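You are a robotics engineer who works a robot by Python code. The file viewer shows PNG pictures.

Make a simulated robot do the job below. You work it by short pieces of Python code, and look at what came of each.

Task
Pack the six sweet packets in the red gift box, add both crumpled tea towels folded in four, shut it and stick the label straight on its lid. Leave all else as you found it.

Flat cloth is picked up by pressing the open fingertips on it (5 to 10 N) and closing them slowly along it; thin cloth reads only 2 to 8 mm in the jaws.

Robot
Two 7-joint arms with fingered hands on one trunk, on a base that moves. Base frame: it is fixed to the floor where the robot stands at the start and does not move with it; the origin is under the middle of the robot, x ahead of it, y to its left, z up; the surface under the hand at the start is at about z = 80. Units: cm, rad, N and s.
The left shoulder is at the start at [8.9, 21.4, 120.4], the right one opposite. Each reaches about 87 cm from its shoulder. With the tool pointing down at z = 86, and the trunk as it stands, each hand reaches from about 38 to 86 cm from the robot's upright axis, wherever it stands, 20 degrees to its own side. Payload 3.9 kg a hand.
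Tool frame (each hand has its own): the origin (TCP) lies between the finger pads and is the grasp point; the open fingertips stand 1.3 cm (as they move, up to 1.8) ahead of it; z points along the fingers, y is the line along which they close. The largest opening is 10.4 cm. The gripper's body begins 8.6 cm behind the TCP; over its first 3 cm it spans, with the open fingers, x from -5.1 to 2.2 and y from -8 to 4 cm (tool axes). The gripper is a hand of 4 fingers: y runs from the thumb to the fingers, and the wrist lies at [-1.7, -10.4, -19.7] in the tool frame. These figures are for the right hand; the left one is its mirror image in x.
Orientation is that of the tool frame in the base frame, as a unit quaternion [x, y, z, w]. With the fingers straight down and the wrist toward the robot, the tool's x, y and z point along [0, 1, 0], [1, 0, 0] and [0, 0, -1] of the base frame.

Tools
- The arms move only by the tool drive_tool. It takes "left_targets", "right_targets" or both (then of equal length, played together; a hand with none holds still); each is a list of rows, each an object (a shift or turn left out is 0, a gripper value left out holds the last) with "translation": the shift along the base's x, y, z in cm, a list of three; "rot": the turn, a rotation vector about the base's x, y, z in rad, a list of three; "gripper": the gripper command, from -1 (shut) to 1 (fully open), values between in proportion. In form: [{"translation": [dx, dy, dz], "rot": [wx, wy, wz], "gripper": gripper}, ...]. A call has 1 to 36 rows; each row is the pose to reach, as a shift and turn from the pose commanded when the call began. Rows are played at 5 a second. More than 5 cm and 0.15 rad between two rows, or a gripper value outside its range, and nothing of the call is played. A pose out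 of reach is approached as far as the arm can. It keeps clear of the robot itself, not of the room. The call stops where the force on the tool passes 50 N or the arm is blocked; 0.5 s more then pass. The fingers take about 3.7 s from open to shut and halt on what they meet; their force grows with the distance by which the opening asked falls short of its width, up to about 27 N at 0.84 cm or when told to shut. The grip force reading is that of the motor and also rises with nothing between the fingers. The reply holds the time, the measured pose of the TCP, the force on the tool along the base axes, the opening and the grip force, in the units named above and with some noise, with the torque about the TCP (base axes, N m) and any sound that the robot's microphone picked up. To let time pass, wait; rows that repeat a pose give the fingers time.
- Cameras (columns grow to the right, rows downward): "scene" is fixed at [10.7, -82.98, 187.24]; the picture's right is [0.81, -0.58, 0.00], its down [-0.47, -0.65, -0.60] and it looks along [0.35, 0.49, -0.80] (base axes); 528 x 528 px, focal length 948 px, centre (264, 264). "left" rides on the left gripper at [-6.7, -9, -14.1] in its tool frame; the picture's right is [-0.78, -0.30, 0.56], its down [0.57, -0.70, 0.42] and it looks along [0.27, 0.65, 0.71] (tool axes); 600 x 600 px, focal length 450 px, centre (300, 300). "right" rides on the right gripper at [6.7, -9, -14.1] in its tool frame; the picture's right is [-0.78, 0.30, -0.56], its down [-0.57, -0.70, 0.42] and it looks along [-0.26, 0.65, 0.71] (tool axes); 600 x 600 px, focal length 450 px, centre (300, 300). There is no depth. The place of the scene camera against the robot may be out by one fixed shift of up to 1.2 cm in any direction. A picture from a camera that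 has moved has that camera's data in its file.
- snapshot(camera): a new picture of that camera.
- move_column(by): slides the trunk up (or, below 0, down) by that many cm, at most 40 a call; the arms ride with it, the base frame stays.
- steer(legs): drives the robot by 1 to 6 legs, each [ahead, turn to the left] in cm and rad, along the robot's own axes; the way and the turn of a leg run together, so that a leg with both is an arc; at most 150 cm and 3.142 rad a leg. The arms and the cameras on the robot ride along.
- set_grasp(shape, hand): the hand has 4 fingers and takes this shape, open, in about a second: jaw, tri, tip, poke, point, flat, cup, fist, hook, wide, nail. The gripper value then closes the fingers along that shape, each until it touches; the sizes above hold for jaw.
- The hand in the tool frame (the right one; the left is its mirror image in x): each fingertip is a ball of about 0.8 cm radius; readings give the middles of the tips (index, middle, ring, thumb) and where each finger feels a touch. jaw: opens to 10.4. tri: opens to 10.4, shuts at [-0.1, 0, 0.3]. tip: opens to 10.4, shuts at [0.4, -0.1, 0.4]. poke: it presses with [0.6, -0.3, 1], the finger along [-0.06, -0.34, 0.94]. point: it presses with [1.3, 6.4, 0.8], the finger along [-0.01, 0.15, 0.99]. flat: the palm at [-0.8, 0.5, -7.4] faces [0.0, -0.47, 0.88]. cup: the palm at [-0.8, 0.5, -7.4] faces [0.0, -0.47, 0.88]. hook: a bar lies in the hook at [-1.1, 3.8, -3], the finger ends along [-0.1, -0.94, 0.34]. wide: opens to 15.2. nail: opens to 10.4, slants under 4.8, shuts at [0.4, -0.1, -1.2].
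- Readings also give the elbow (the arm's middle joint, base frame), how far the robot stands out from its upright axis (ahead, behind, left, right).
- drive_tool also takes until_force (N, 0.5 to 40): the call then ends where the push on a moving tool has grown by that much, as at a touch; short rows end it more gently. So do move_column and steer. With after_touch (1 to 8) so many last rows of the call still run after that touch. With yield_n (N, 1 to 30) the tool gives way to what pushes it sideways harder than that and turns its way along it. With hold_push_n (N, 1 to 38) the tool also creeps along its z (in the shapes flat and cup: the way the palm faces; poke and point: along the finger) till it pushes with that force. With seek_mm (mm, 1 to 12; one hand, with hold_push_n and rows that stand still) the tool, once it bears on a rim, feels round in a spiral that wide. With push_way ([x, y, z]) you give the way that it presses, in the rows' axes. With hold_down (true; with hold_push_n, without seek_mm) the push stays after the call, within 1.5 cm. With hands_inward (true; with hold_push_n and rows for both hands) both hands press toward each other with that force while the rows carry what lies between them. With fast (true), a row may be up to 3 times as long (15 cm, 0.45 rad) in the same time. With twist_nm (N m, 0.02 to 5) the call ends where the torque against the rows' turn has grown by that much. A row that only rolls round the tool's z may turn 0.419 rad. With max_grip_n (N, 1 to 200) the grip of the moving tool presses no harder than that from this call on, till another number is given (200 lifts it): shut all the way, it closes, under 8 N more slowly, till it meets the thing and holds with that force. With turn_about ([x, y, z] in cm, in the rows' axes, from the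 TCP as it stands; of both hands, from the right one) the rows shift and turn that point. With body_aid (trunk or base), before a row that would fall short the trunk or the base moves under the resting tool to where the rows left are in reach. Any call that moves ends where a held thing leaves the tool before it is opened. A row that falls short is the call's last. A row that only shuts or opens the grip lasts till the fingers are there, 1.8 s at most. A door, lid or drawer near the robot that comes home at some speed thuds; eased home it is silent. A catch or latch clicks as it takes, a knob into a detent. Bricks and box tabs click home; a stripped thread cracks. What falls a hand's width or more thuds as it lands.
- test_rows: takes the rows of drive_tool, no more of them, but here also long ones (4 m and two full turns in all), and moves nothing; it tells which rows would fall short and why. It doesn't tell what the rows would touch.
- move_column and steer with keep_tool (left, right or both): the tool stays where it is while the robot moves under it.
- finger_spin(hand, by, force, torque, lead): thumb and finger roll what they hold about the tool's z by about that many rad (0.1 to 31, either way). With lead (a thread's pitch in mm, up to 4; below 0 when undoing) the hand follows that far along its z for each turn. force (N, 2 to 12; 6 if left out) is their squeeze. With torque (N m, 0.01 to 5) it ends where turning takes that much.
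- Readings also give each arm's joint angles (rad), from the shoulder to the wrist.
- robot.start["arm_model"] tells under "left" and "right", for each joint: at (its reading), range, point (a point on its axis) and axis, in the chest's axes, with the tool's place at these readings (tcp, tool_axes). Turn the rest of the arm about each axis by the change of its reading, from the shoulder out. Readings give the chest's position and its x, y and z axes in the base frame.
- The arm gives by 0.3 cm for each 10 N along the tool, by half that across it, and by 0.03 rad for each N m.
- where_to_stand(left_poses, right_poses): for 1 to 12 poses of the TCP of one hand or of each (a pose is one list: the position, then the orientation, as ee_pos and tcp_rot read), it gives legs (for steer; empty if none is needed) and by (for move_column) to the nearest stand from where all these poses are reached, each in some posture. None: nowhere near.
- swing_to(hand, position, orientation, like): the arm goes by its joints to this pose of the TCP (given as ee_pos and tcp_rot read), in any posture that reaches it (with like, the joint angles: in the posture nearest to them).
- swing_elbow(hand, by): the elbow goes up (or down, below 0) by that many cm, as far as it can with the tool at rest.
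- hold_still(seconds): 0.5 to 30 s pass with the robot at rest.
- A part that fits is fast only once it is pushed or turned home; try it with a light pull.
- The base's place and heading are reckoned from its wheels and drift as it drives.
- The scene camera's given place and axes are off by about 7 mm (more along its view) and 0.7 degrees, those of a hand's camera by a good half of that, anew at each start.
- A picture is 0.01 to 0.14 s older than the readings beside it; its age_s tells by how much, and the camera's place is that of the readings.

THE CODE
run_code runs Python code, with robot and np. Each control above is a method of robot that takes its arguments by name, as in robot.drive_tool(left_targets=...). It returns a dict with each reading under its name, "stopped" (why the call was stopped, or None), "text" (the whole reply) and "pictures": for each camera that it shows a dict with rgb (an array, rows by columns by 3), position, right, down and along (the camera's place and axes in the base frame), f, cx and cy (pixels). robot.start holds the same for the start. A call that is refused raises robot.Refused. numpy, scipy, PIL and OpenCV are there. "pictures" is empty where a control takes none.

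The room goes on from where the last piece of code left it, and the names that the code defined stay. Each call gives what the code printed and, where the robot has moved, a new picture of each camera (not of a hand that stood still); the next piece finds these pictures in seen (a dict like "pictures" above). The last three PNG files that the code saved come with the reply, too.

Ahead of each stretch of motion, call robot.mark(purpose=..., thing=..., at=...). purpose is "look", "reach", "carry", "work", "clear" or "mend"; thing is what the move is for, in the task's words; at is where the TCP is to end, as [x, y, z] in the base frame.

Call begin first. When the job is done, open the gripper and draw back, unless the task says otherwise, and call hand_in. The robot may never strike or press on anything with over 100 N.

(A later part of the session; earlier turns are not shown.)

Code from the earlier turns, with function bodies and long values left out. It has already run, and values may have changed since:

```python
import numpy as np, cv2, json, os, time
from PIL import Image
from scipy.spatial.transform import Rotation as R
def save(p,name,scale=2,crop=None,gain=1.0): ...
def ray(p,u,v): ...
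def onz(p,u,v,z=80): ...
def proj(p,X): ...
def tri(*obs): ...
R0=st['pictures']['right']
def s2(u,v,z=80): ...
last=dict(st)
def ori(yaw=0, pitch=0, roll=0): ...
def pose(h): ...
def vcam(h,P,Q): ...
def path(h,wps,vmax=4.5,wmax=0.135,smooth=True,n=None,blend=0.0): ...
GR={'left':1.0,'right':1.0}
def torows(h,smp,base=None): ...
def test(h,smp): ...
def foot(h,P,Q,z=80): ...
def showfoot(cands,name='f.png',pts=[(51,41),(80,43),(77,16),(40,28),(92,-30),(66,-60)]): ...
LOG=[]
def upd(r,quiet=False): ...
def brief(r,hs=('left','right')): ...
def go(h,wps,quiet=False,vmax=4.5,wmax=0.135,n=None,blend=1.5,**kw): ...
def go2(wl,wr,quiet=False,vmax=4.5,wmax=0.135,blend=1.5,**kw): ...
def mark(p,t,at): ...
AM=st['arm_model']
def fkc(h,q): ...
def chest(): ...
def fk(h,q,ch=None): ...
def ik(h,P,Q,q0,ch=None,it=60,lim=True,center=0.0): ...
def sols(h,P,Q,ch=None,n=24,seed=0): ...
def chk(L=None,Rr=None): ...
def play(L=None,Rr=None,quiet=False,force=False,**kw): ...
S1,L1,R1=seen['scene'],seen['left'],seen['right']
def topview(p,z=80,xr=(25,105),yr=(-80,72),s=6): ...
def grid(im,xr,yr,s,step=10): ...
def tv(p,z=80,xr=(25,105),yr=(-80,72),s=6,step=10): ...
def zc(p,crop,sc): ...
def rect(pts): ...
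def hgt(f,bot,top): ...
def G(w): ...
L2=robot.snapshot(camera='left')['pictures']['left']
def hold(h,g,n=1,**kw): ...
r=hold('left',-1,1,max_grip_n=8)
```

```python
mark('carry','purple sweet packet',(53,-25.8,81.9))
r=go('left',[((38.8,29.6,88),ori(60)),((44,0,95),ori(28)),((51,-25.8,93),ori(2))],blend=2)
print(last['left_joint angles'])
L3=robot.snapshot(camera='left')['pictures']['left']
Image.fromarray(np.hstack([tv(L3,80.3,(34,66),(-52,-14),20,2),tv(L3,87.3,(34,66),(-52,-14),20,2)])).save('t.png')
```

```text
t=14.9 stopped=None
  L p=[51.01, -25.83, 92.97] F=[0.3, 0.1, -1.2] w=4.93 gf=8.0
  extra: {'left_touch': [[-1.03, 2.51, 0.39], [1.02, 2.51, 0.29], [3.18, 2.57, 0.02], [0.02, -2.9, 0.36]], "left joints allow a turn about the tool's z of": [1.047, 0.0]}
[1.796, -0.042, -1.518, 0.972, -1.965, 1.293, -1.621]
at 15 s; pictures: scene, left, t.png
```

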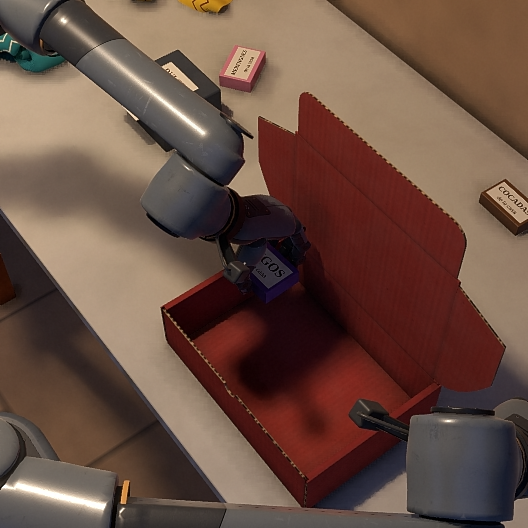

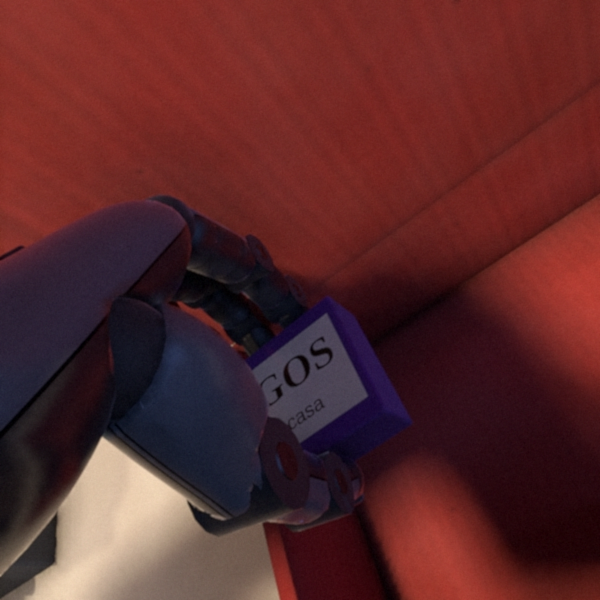

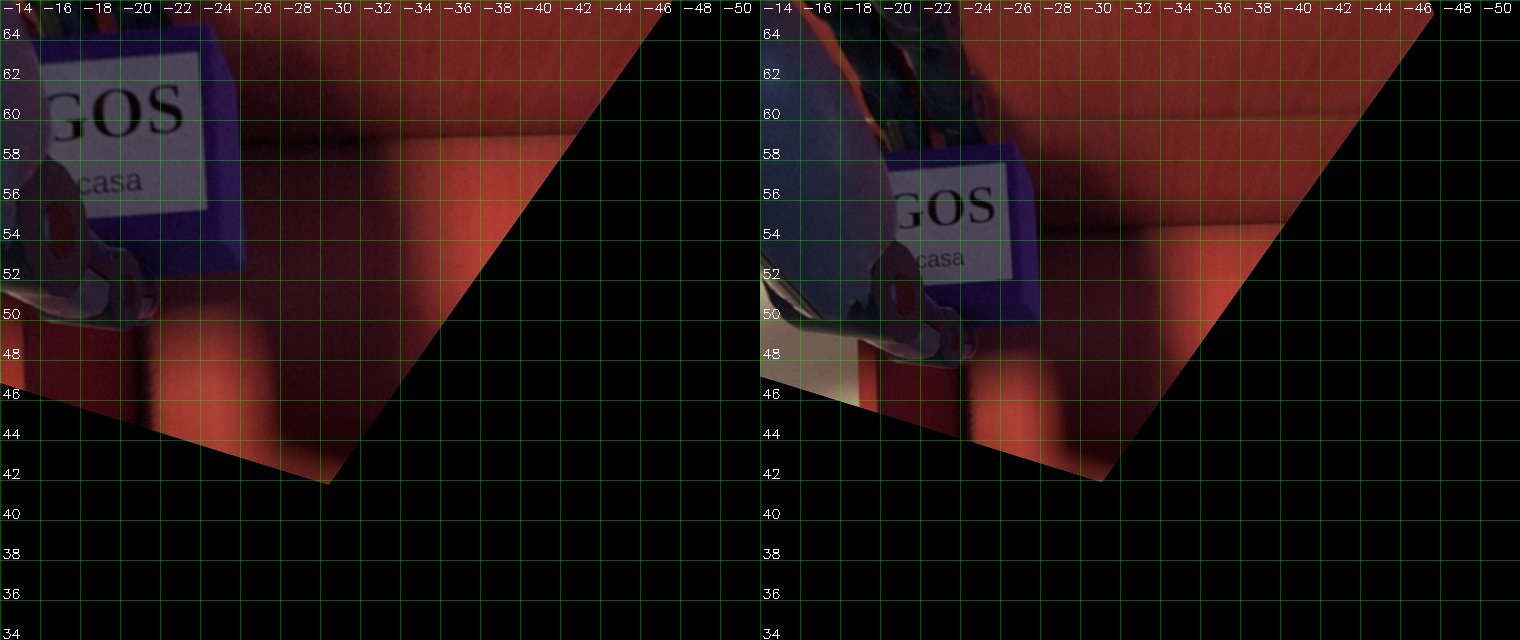

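```python
r=go('left',[((53.1,-25.7,89),ori(2)),((53.1,-25.7,83.2),ori(2))],blend=0.5,vmax=3.5)
r=go('left',[((53.1,-25.7,81.0),ori(2))],vmax=0.6,until_force=3)
```

```text
t=16.2 stopped=None
  L p=[53.07, -25.75, 83.17] F=[0.0, 0.0, -0.7] w=4.93 gf=7.7
  extra: {'left_touch': [[-1.07, 2.51, 0.43], [1.06, 2.49, 0.39], [3.18, 2.54, -0.01], [0.08, -2.89, 0.3]], "left joints allow a turn about the tool's z of": [0.873, 0.0]}
t=17.7 stopped=stopped in row 5 (left hand): the force on the tool changed by as much as was asked; the commanded pose now lies on the row's line, as far along as the tool got
  L p=[53.11, -25.67, 81.86] F=[0.3, 0.1, 0.2] w=4.93 gf=8.1
  extra: {'left_touch': [[-1.07, 2.52, 0.39], [1.11, 2.61, 0.48], [3.14, 2.43, 0.06], [-0.03, -2.94, 0.33]], "left joints allow a turn about the tool's z of": [0.873, 0.0], 'stopped in row 5 (left hand)': "the force on the tool changed by as much as was asked; the commanded pose now lies on the row's line, as far along as the tool got"}
at 18 s; pictures: scene, left
```

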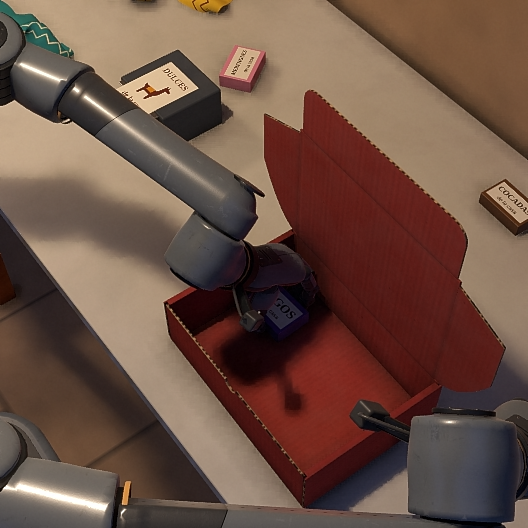

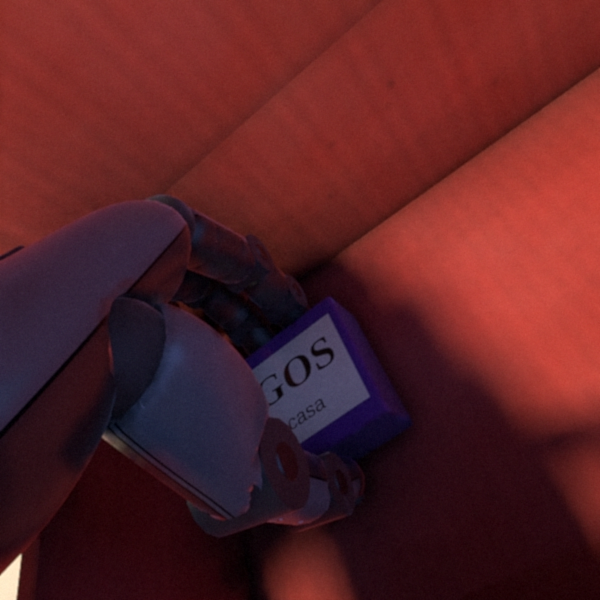

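```python
mark('clear','purple sweet packet',(45,-18,97))
P,Q=pose('left')
s=[(P+[-0.15,0,0],Q,G(5.6)),(P+[-0.3,0,0],Q,G(5.9)),(P+[-0.3,0,0.1],Q,G(5.9))]
r=play(L=s)
r=go('left',[(P+[-0.4,-0.1,3],Q,G(5.9)),(P+[-2,-0.3,10],Q,G(5.9)),((44,-8,99),ori(0),G(8))],blend=1)
```

```text
t=18.8 stopped=None
  L p=[52.78, -25.73, 81.96] F=[0.1, -0.2, -0.2] w=5.79 gf=0.1
  extra: {"left joints allow a turn about the tool's z of": [0.873, 0.0]}
t=21.2 stopped=None
  L p=[44.02, -7.88, 99.06] F=[0.1, -0.1, -0.2] w=7.97 gf=0.1
  extra: {"left joints allow a turn about the tool's z of": [1.047, -5.061]}
at 21 s; pictures: scene, left
```

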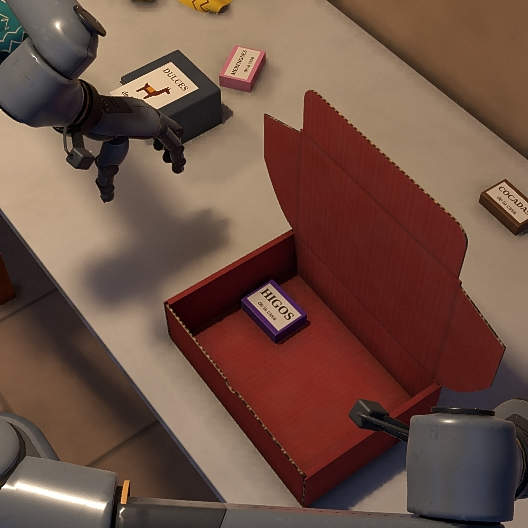

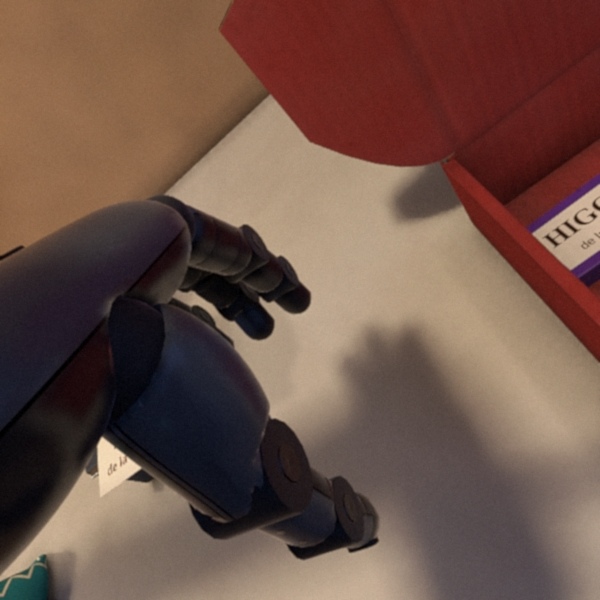

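```python
def rodv(a,th):
    K=np.array([[0,-a[2],a[1]],[a[2],0,-a[0]],[-a[1],a[0],0]])
    return np.eye(3)+np.sin(th)[:,None,None]*K+(1-np.cos(th))[:,None,None]*(K@K)
def fkv(h,q):
    m=AM[h];N=len(q);Rm=np.tile(np.eye(3),(N,1,1));t=np.zeros((N,3));pts=[];axs=[]
    for i in range(7):
        a=np.array(m['axis'][i]);a=a/np.linalg.norm(a);p=np.array(m['point'][i])
        pts.append(Rm@p+t);axs.append(Rm@a)
        Ri=rodv(a,q[:,i]-m['at'][i])
        t=t+np.einsum('nij,nj->ni',Rm,p-Ri@p);Rm=Rm@Ri
    return Rm@np.array(m['tcp'])+t,Rm@np.array(m['tool_axes']).T,np.stack(pts,1),np.stack(axs,1)
def mkch(x,y,hd,z=117.65): return np.array([x,y,z],float),R.from_euler('z',hd,degrees=True).as_matrix()
def ikall(h,P,Q,ch=None,N=150,it=40,q0=None,seed=0):
    c,A=ch or chest();Pc=A.T@(np.array(P,float)-c);Mt=A.T@Q.as_matrix()
    rg=np.array(AM[h]['range']);rs=np.random.RandomState(seed)
    q=rs.uniform(rg[:,0],rg[:,1],(N,7)) if q0 is None else np.array(q0,float).reshape(-1,7).copy()
    for k in range(it):
        p,M,pts,ax=fkv(h,q)
        e=np.c_[(Pc-p)/30,R.from_matrix(Mt@M.transpose(0,2,1)).as_rotvec()]
        J=np.concatenate([np.cross(ax,p[:,None]-pts)/30,ax],2).transpose(0,2,1)
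        dq=np.einsum('nji,nj->ni',J,np.linalg.solve(J@J.transpose(0,2,1)+2e-3*np.eye(6),e[...,None])[...,0])
        dq*=np.minimum(1,0.5/np.maximum(np.abs(dq).max(1),1e-9))[:,None]
        q=np.clip(q+dq,rg[:,0]+0.02,rg[:,1]-0.02)
    p,M,pts,ax=fkv(h,q)
    ok=(np.linalg.norm(Pc-p,axis=1)<0.2)&(R.from_matrix(Mt@M.transpose(0,2,1)).magnitude()<0.01)
    q=q[ok];return q,np.minimum(q-rg[:,0],rg[:,1]-q).min(1) if len(q) else np.zeros(0),pts[ok]@A.T+c
def boxd(X,lo,hi): return np.linalg.norm(np.maximum(np.maximum(np.array(lo)-X,X-np.array(hi)),0),axis=-1)
OBS={'lid':((59.8,-50,80),(61.5,-19,115)),'flaps':((59.8,-56,87),(62.5,-12.5,107.5)),'wall':((102,-200,0),(120,200,300)),'table':((31.5,-74,70),(102,66,80)),'box':((39.5,-50,80),(61,-19.3,87.7)),'holder':((54,9,80),(68.5,21.5,87))}
def clear(pts,obs=None):
    # pts (N,7,3): capsules along the links
    segs=[(1,3,5.5),(3,4,5.5),(4,5,4.0),(5,6,5.0)];out=np.full(len(pts),99.)
    for a,b,rad in segs:
        X=pts[:,a,None]+(pts[:,b]-pts[:,a])[:,None]*np.linspace(0,1,8)[None,:,None]
        for k,(lo,hi) in (obs or OBS).items(): out=np.minimum(out,boxd(X,lo,hi).min(1)-rad)
    return out
T={'orange':((69.8,-59.8,81.5),ori(113)),'blue':((95,-62,81.5),ori(28)),'coc90':((92.3,-30.6,81.5),ori(90)),'coc0':((92.3,-30.6,81.5),ori(0)),'X':((75,-40,81.5),ori(90)),
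   'b2back':((52.5,-34,82),ori(90)),'b3front':((44,-42,82),ori(90)),'b0':((48,-42,82),ori(0))}
t0=time.time()
for stand in [(40,-99,90,112),(45,-99,90,112),(45,-99,80,112),(50,-99,90,115),(40,-99,90,122),(35,-97,65,115)]:
    ch=mkch(*stand);s=''
    for k,(P,Q) in T.items():
        q,m,pts=ikall('right',P,Q,ch,N=100)
        if len(q)==0: s+=' %s:--'%k;continue
        c=clear(pts);sc=np.minimum(m*15,c);i=np.argmax(sc);s+=' %s:%.2f/%.0f'%(k,m[i],c[i])
    print(stand,s)
print(time.time()-t0)
```

```text
(40, -99, 90, 112)  orange:0.25/9 blue:0.38/6 coc90:0.58/3 coc0:0.73/11 X:0.62/9 b2back:0.32/1 b3front:0.46/3 b0:0.13/3
(45, -99, 90, 112)  orange:0.16/10 blue:0.28/6 coc90:0.23/3 coc0:0.69/12 X:0.56/6 b2back:0.10/1 b3front:0.43/3 b0:0.14/3
(45, -99, 80, 112)  orange:0.27/10 blue:0.39/6 coc90:0.21/3 coc0:0.33/8 X:0.48/8 b2back:0.04/1 b3front:0.31/4 b0:0.29/4
(50, -99, 90, 115)  orange:0.15/10 blue:0.25/8 coc90:0.35/3 coc0:0.63/10 X:0.47/4 b2back:0.04/1 b3front:0.44/4 b0:0.17/3
(40, -99, 90, 122)  orange:0.40/6 blue:0.53/8 coc90:0.49/3 coc0:-- X:0.81/9 b2back:0.33/1 b3front:0.60/5 b0:0.11/4
(35, -97, 65, 115)  orange:0.47/10 blue:0.64/8 coc90:-- coc0:-- X:0.98/9 b2back:0.25/1 b3front:0.47/5 b0:0.27/5
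1.7017958164215088
at 21 s; pictures: none, as the robot has not moved
```

```python
mark('reach','the sweet packets behind the lid',(72,-60,100))
r=go2([((44,22,100),ori(0))],[((43,-35,101),ori(10),G(8))])
print(last['left_joint angles'],last['right_joint angles'],last['stands out'])
r=upd(robot.steer(legs=[[0,-np.pi/2]]))
print(last['robot x, y, heading'])
```

```text
t=24.3 stopped=None
  L p=[44.0, 22.01, 100.04] F=[0.1, 0.0, 0.0] w=7.97 gf=0.1
  R p=[43.07, -34.97, 101.06] F=[0.1, 0.0, 0.3] w=7.94 gf=0.2
  extra: {"left joints allow a turn about the tool's z of": [0.349, -5.585], "right joints allow a turn about the tool's z of": [0.0, -6.109]}
[1.438, 1.855, -1.379, 2.381, -1.874, 0.993, -2.119] [0.707, 2.337, -1.04, 2.222, -1.044, 0.443, 3.03] [51.0, 24.0, 57.0, 52.0]
t=28.4 stopped=None
  L p=[22.0, -43.96, 99.97] F=[-0.2, -0.1, 0.1] w=7.97 gf=0.1
  R p=[-34.91, -43.09, 101.06] F=[-0.4, 0.1, 0.1] w=7.94 gf=0.2
[0.09, -0.32, -1.572]
at 28 s; pictures: scene, right, left
```

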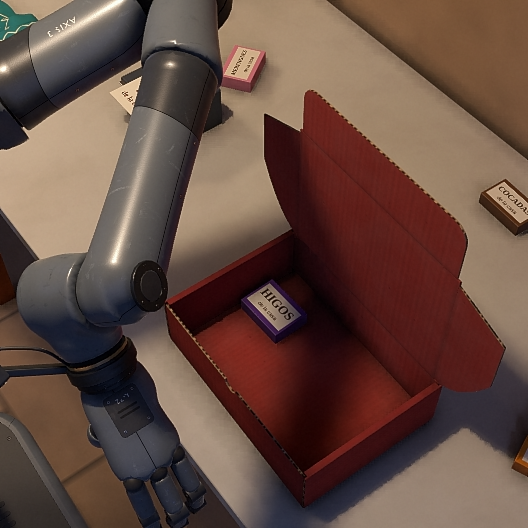

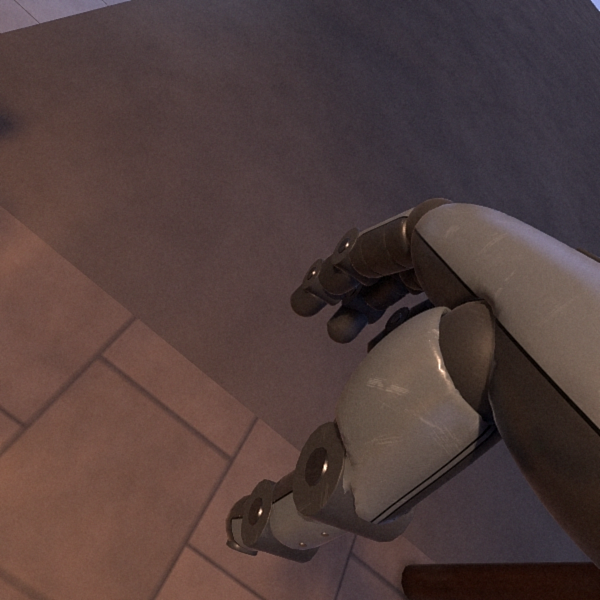

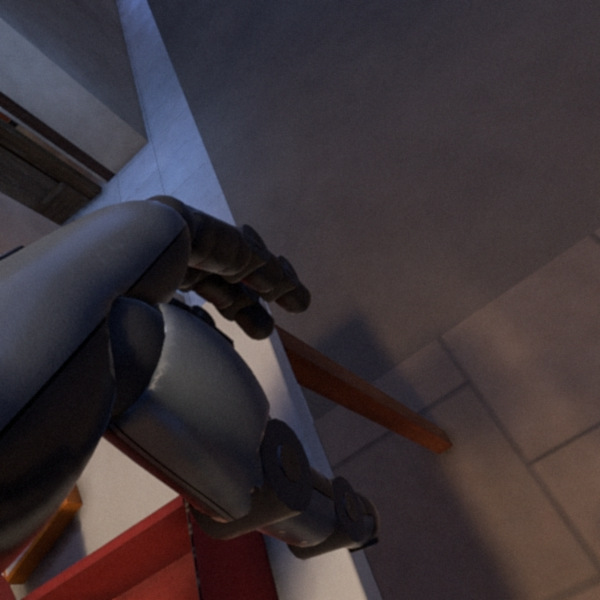

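```python
L4,R4,S4=seen['left'],seen['right'],seen['scene']
a=[tv(p,0,(-160,160),(-360,20),2.2,20) for p in (L4,R4)]
Image.fromarray(np.hstack(a)).save('t.png')
save(L4,'l.png',2,None,1.8);save(R4,'r.png',2,None,1.8)
print(onz(R4,403,570,0),onz(R4,403,595,0),[onz(R4,599,566,z) for z in (0,40,70)])
print('leg',onz(L4,451,445,0),onz(L4,438,453,0),onz(L4,444,432,0))
print('edge',onz(L4,315,420,0),onz(L4,598,232,0),onz(R4,0,208,0),onz(R4,300,450,0),onz(R4,440,562,0))
```

```text
[-129.97  -91.82    0.  ] [-132.3  -85.8    0. ] [array([-231.69, -153.39,    0.  ]), array([-161.59, -111.56,   40.  ]), array([-109.01,  -80.19,   70.  ])]
leg [ 36.52 -70.64   0.  ] [ 40.31 -70.52   0.  ] [ 36.44 -74.17   0.  ]
edge [ 68.65 -96.2    0.  ] [-21.84 -97.43   0.  ] [ 23.35 -94.02   0.  ] [-81.52 -99.16   0.  ] [-143.66 -102.47    0.  ]
at 28 s; pictures: t.png, l.png, r.png
```

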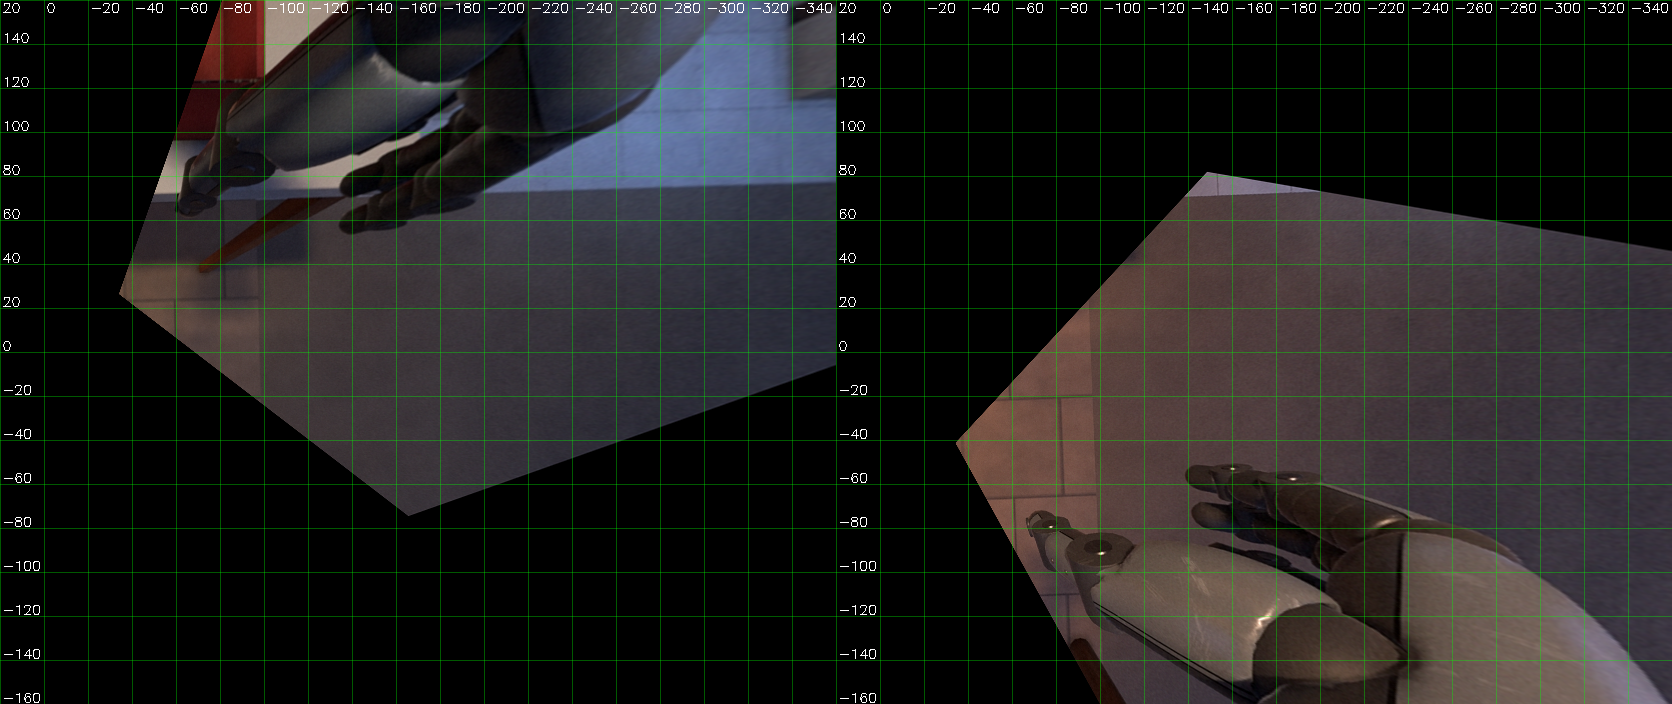

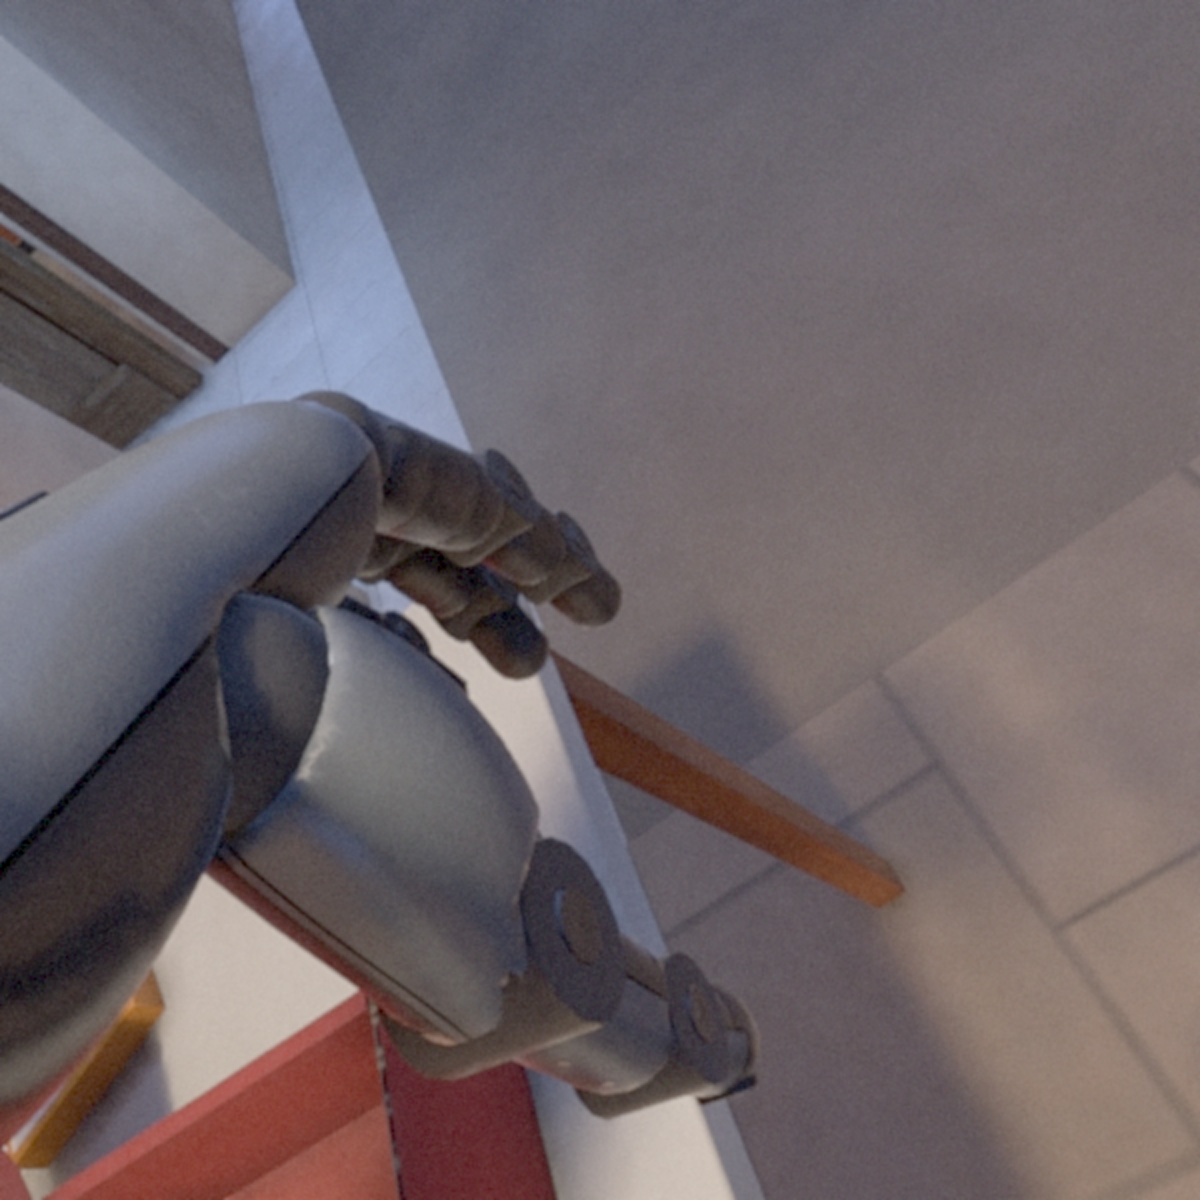

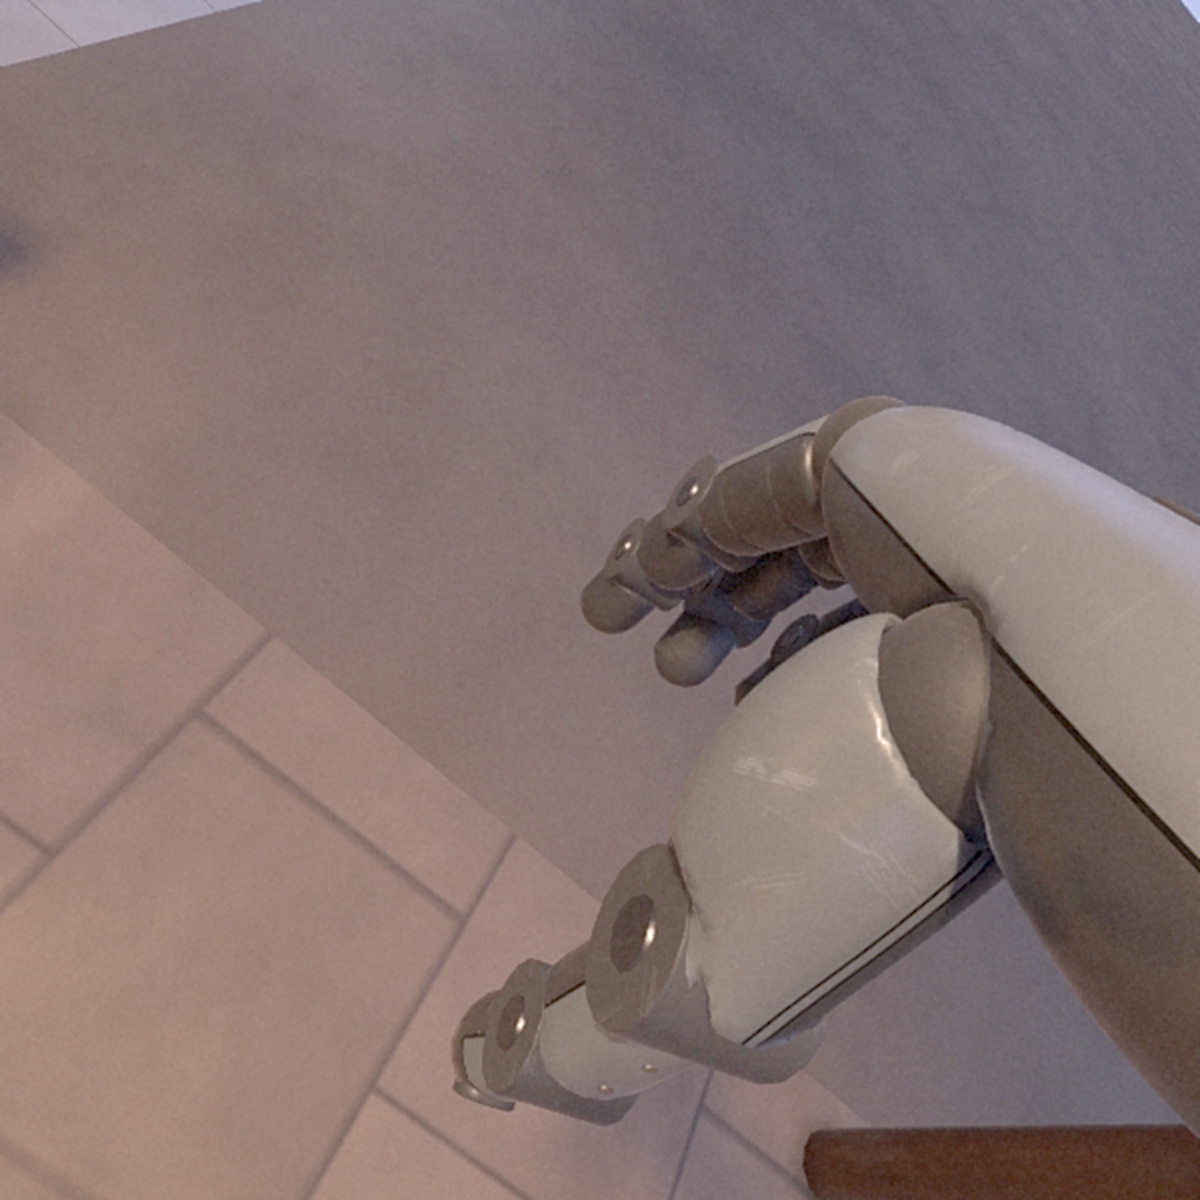

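```python
print(last['left_elbow'],last['right_elbow'])
r=upd(robot.steer(legs=[[103,0],[19*np.pi,3.14]]))
print(last['robot x, y, heading'],last['chest position'])
```

```text
[49.29, -12.51, 128.11] [-45.21, -2.61, 134.9]
t=41.4 stopped=None
  L p=[16.08, -61.09, 99.93] F=[0.0, 0.1, -0.2] w=7.97 gf=0.2
  R p=[73.01, -61.69, 101.05] F=[0.2, -0.2, 0.2] w=7.94 gf=0.0
  extra: {'cut short': 'leg 2'}
[38.69, -105.04, 1.575] [38.34, -104.91, 117.74]
at 41 s; pictures: scene, right, left
```

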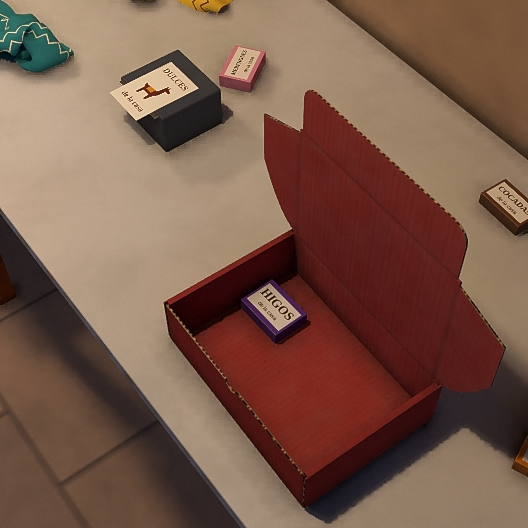

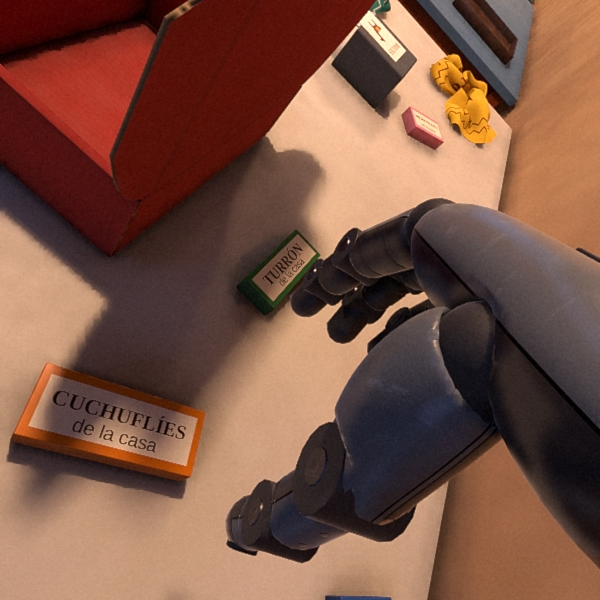

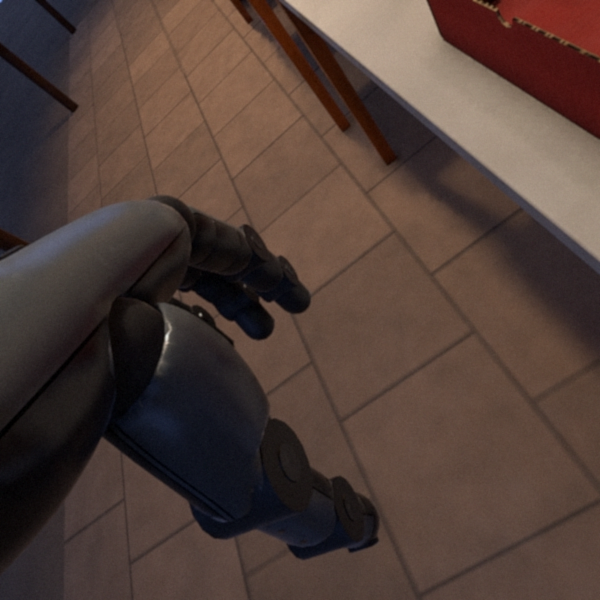

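```python
print([l for l in LOG[-1]['text'].split('\n') if 'leg' in l])
R5,L5,S5=seen['right'],seen['left'],seen['scene']
save(R5,'r.png',4,(0,190,340,500),1.4)
Image.fromarray(np.hstack([tv(R5,82,(54,106),(-72,-20),16,2),tv(L5,80,(22,74),(-72,-20),16,2)])).save('t.png')
print('box corner',onz(R5,110,256),onz(R5,0,165),onz(R5,265,135),'wall',onz(R5,508,150),onz(R5,428,590),onz(R5,448,495))
print('L front',onz(L5,441,40),onz(L5,599,136))
```

```text
['cut short: leg 2']
box corner [ 59.42 -49.95  80.  ] [ 48.42 -50.54  80.  ] [ 58.67 -20.94  80.  ] wall [96.07 49.72 80.  ] [101.59 -53.7   80.  ] [101.44 -43.71  80.  ]
L front [ 38.82 -19.56  80.  ] [ 39.38 -44.34  80.  ]
at 41 s; pictures: r.png, t.png
```

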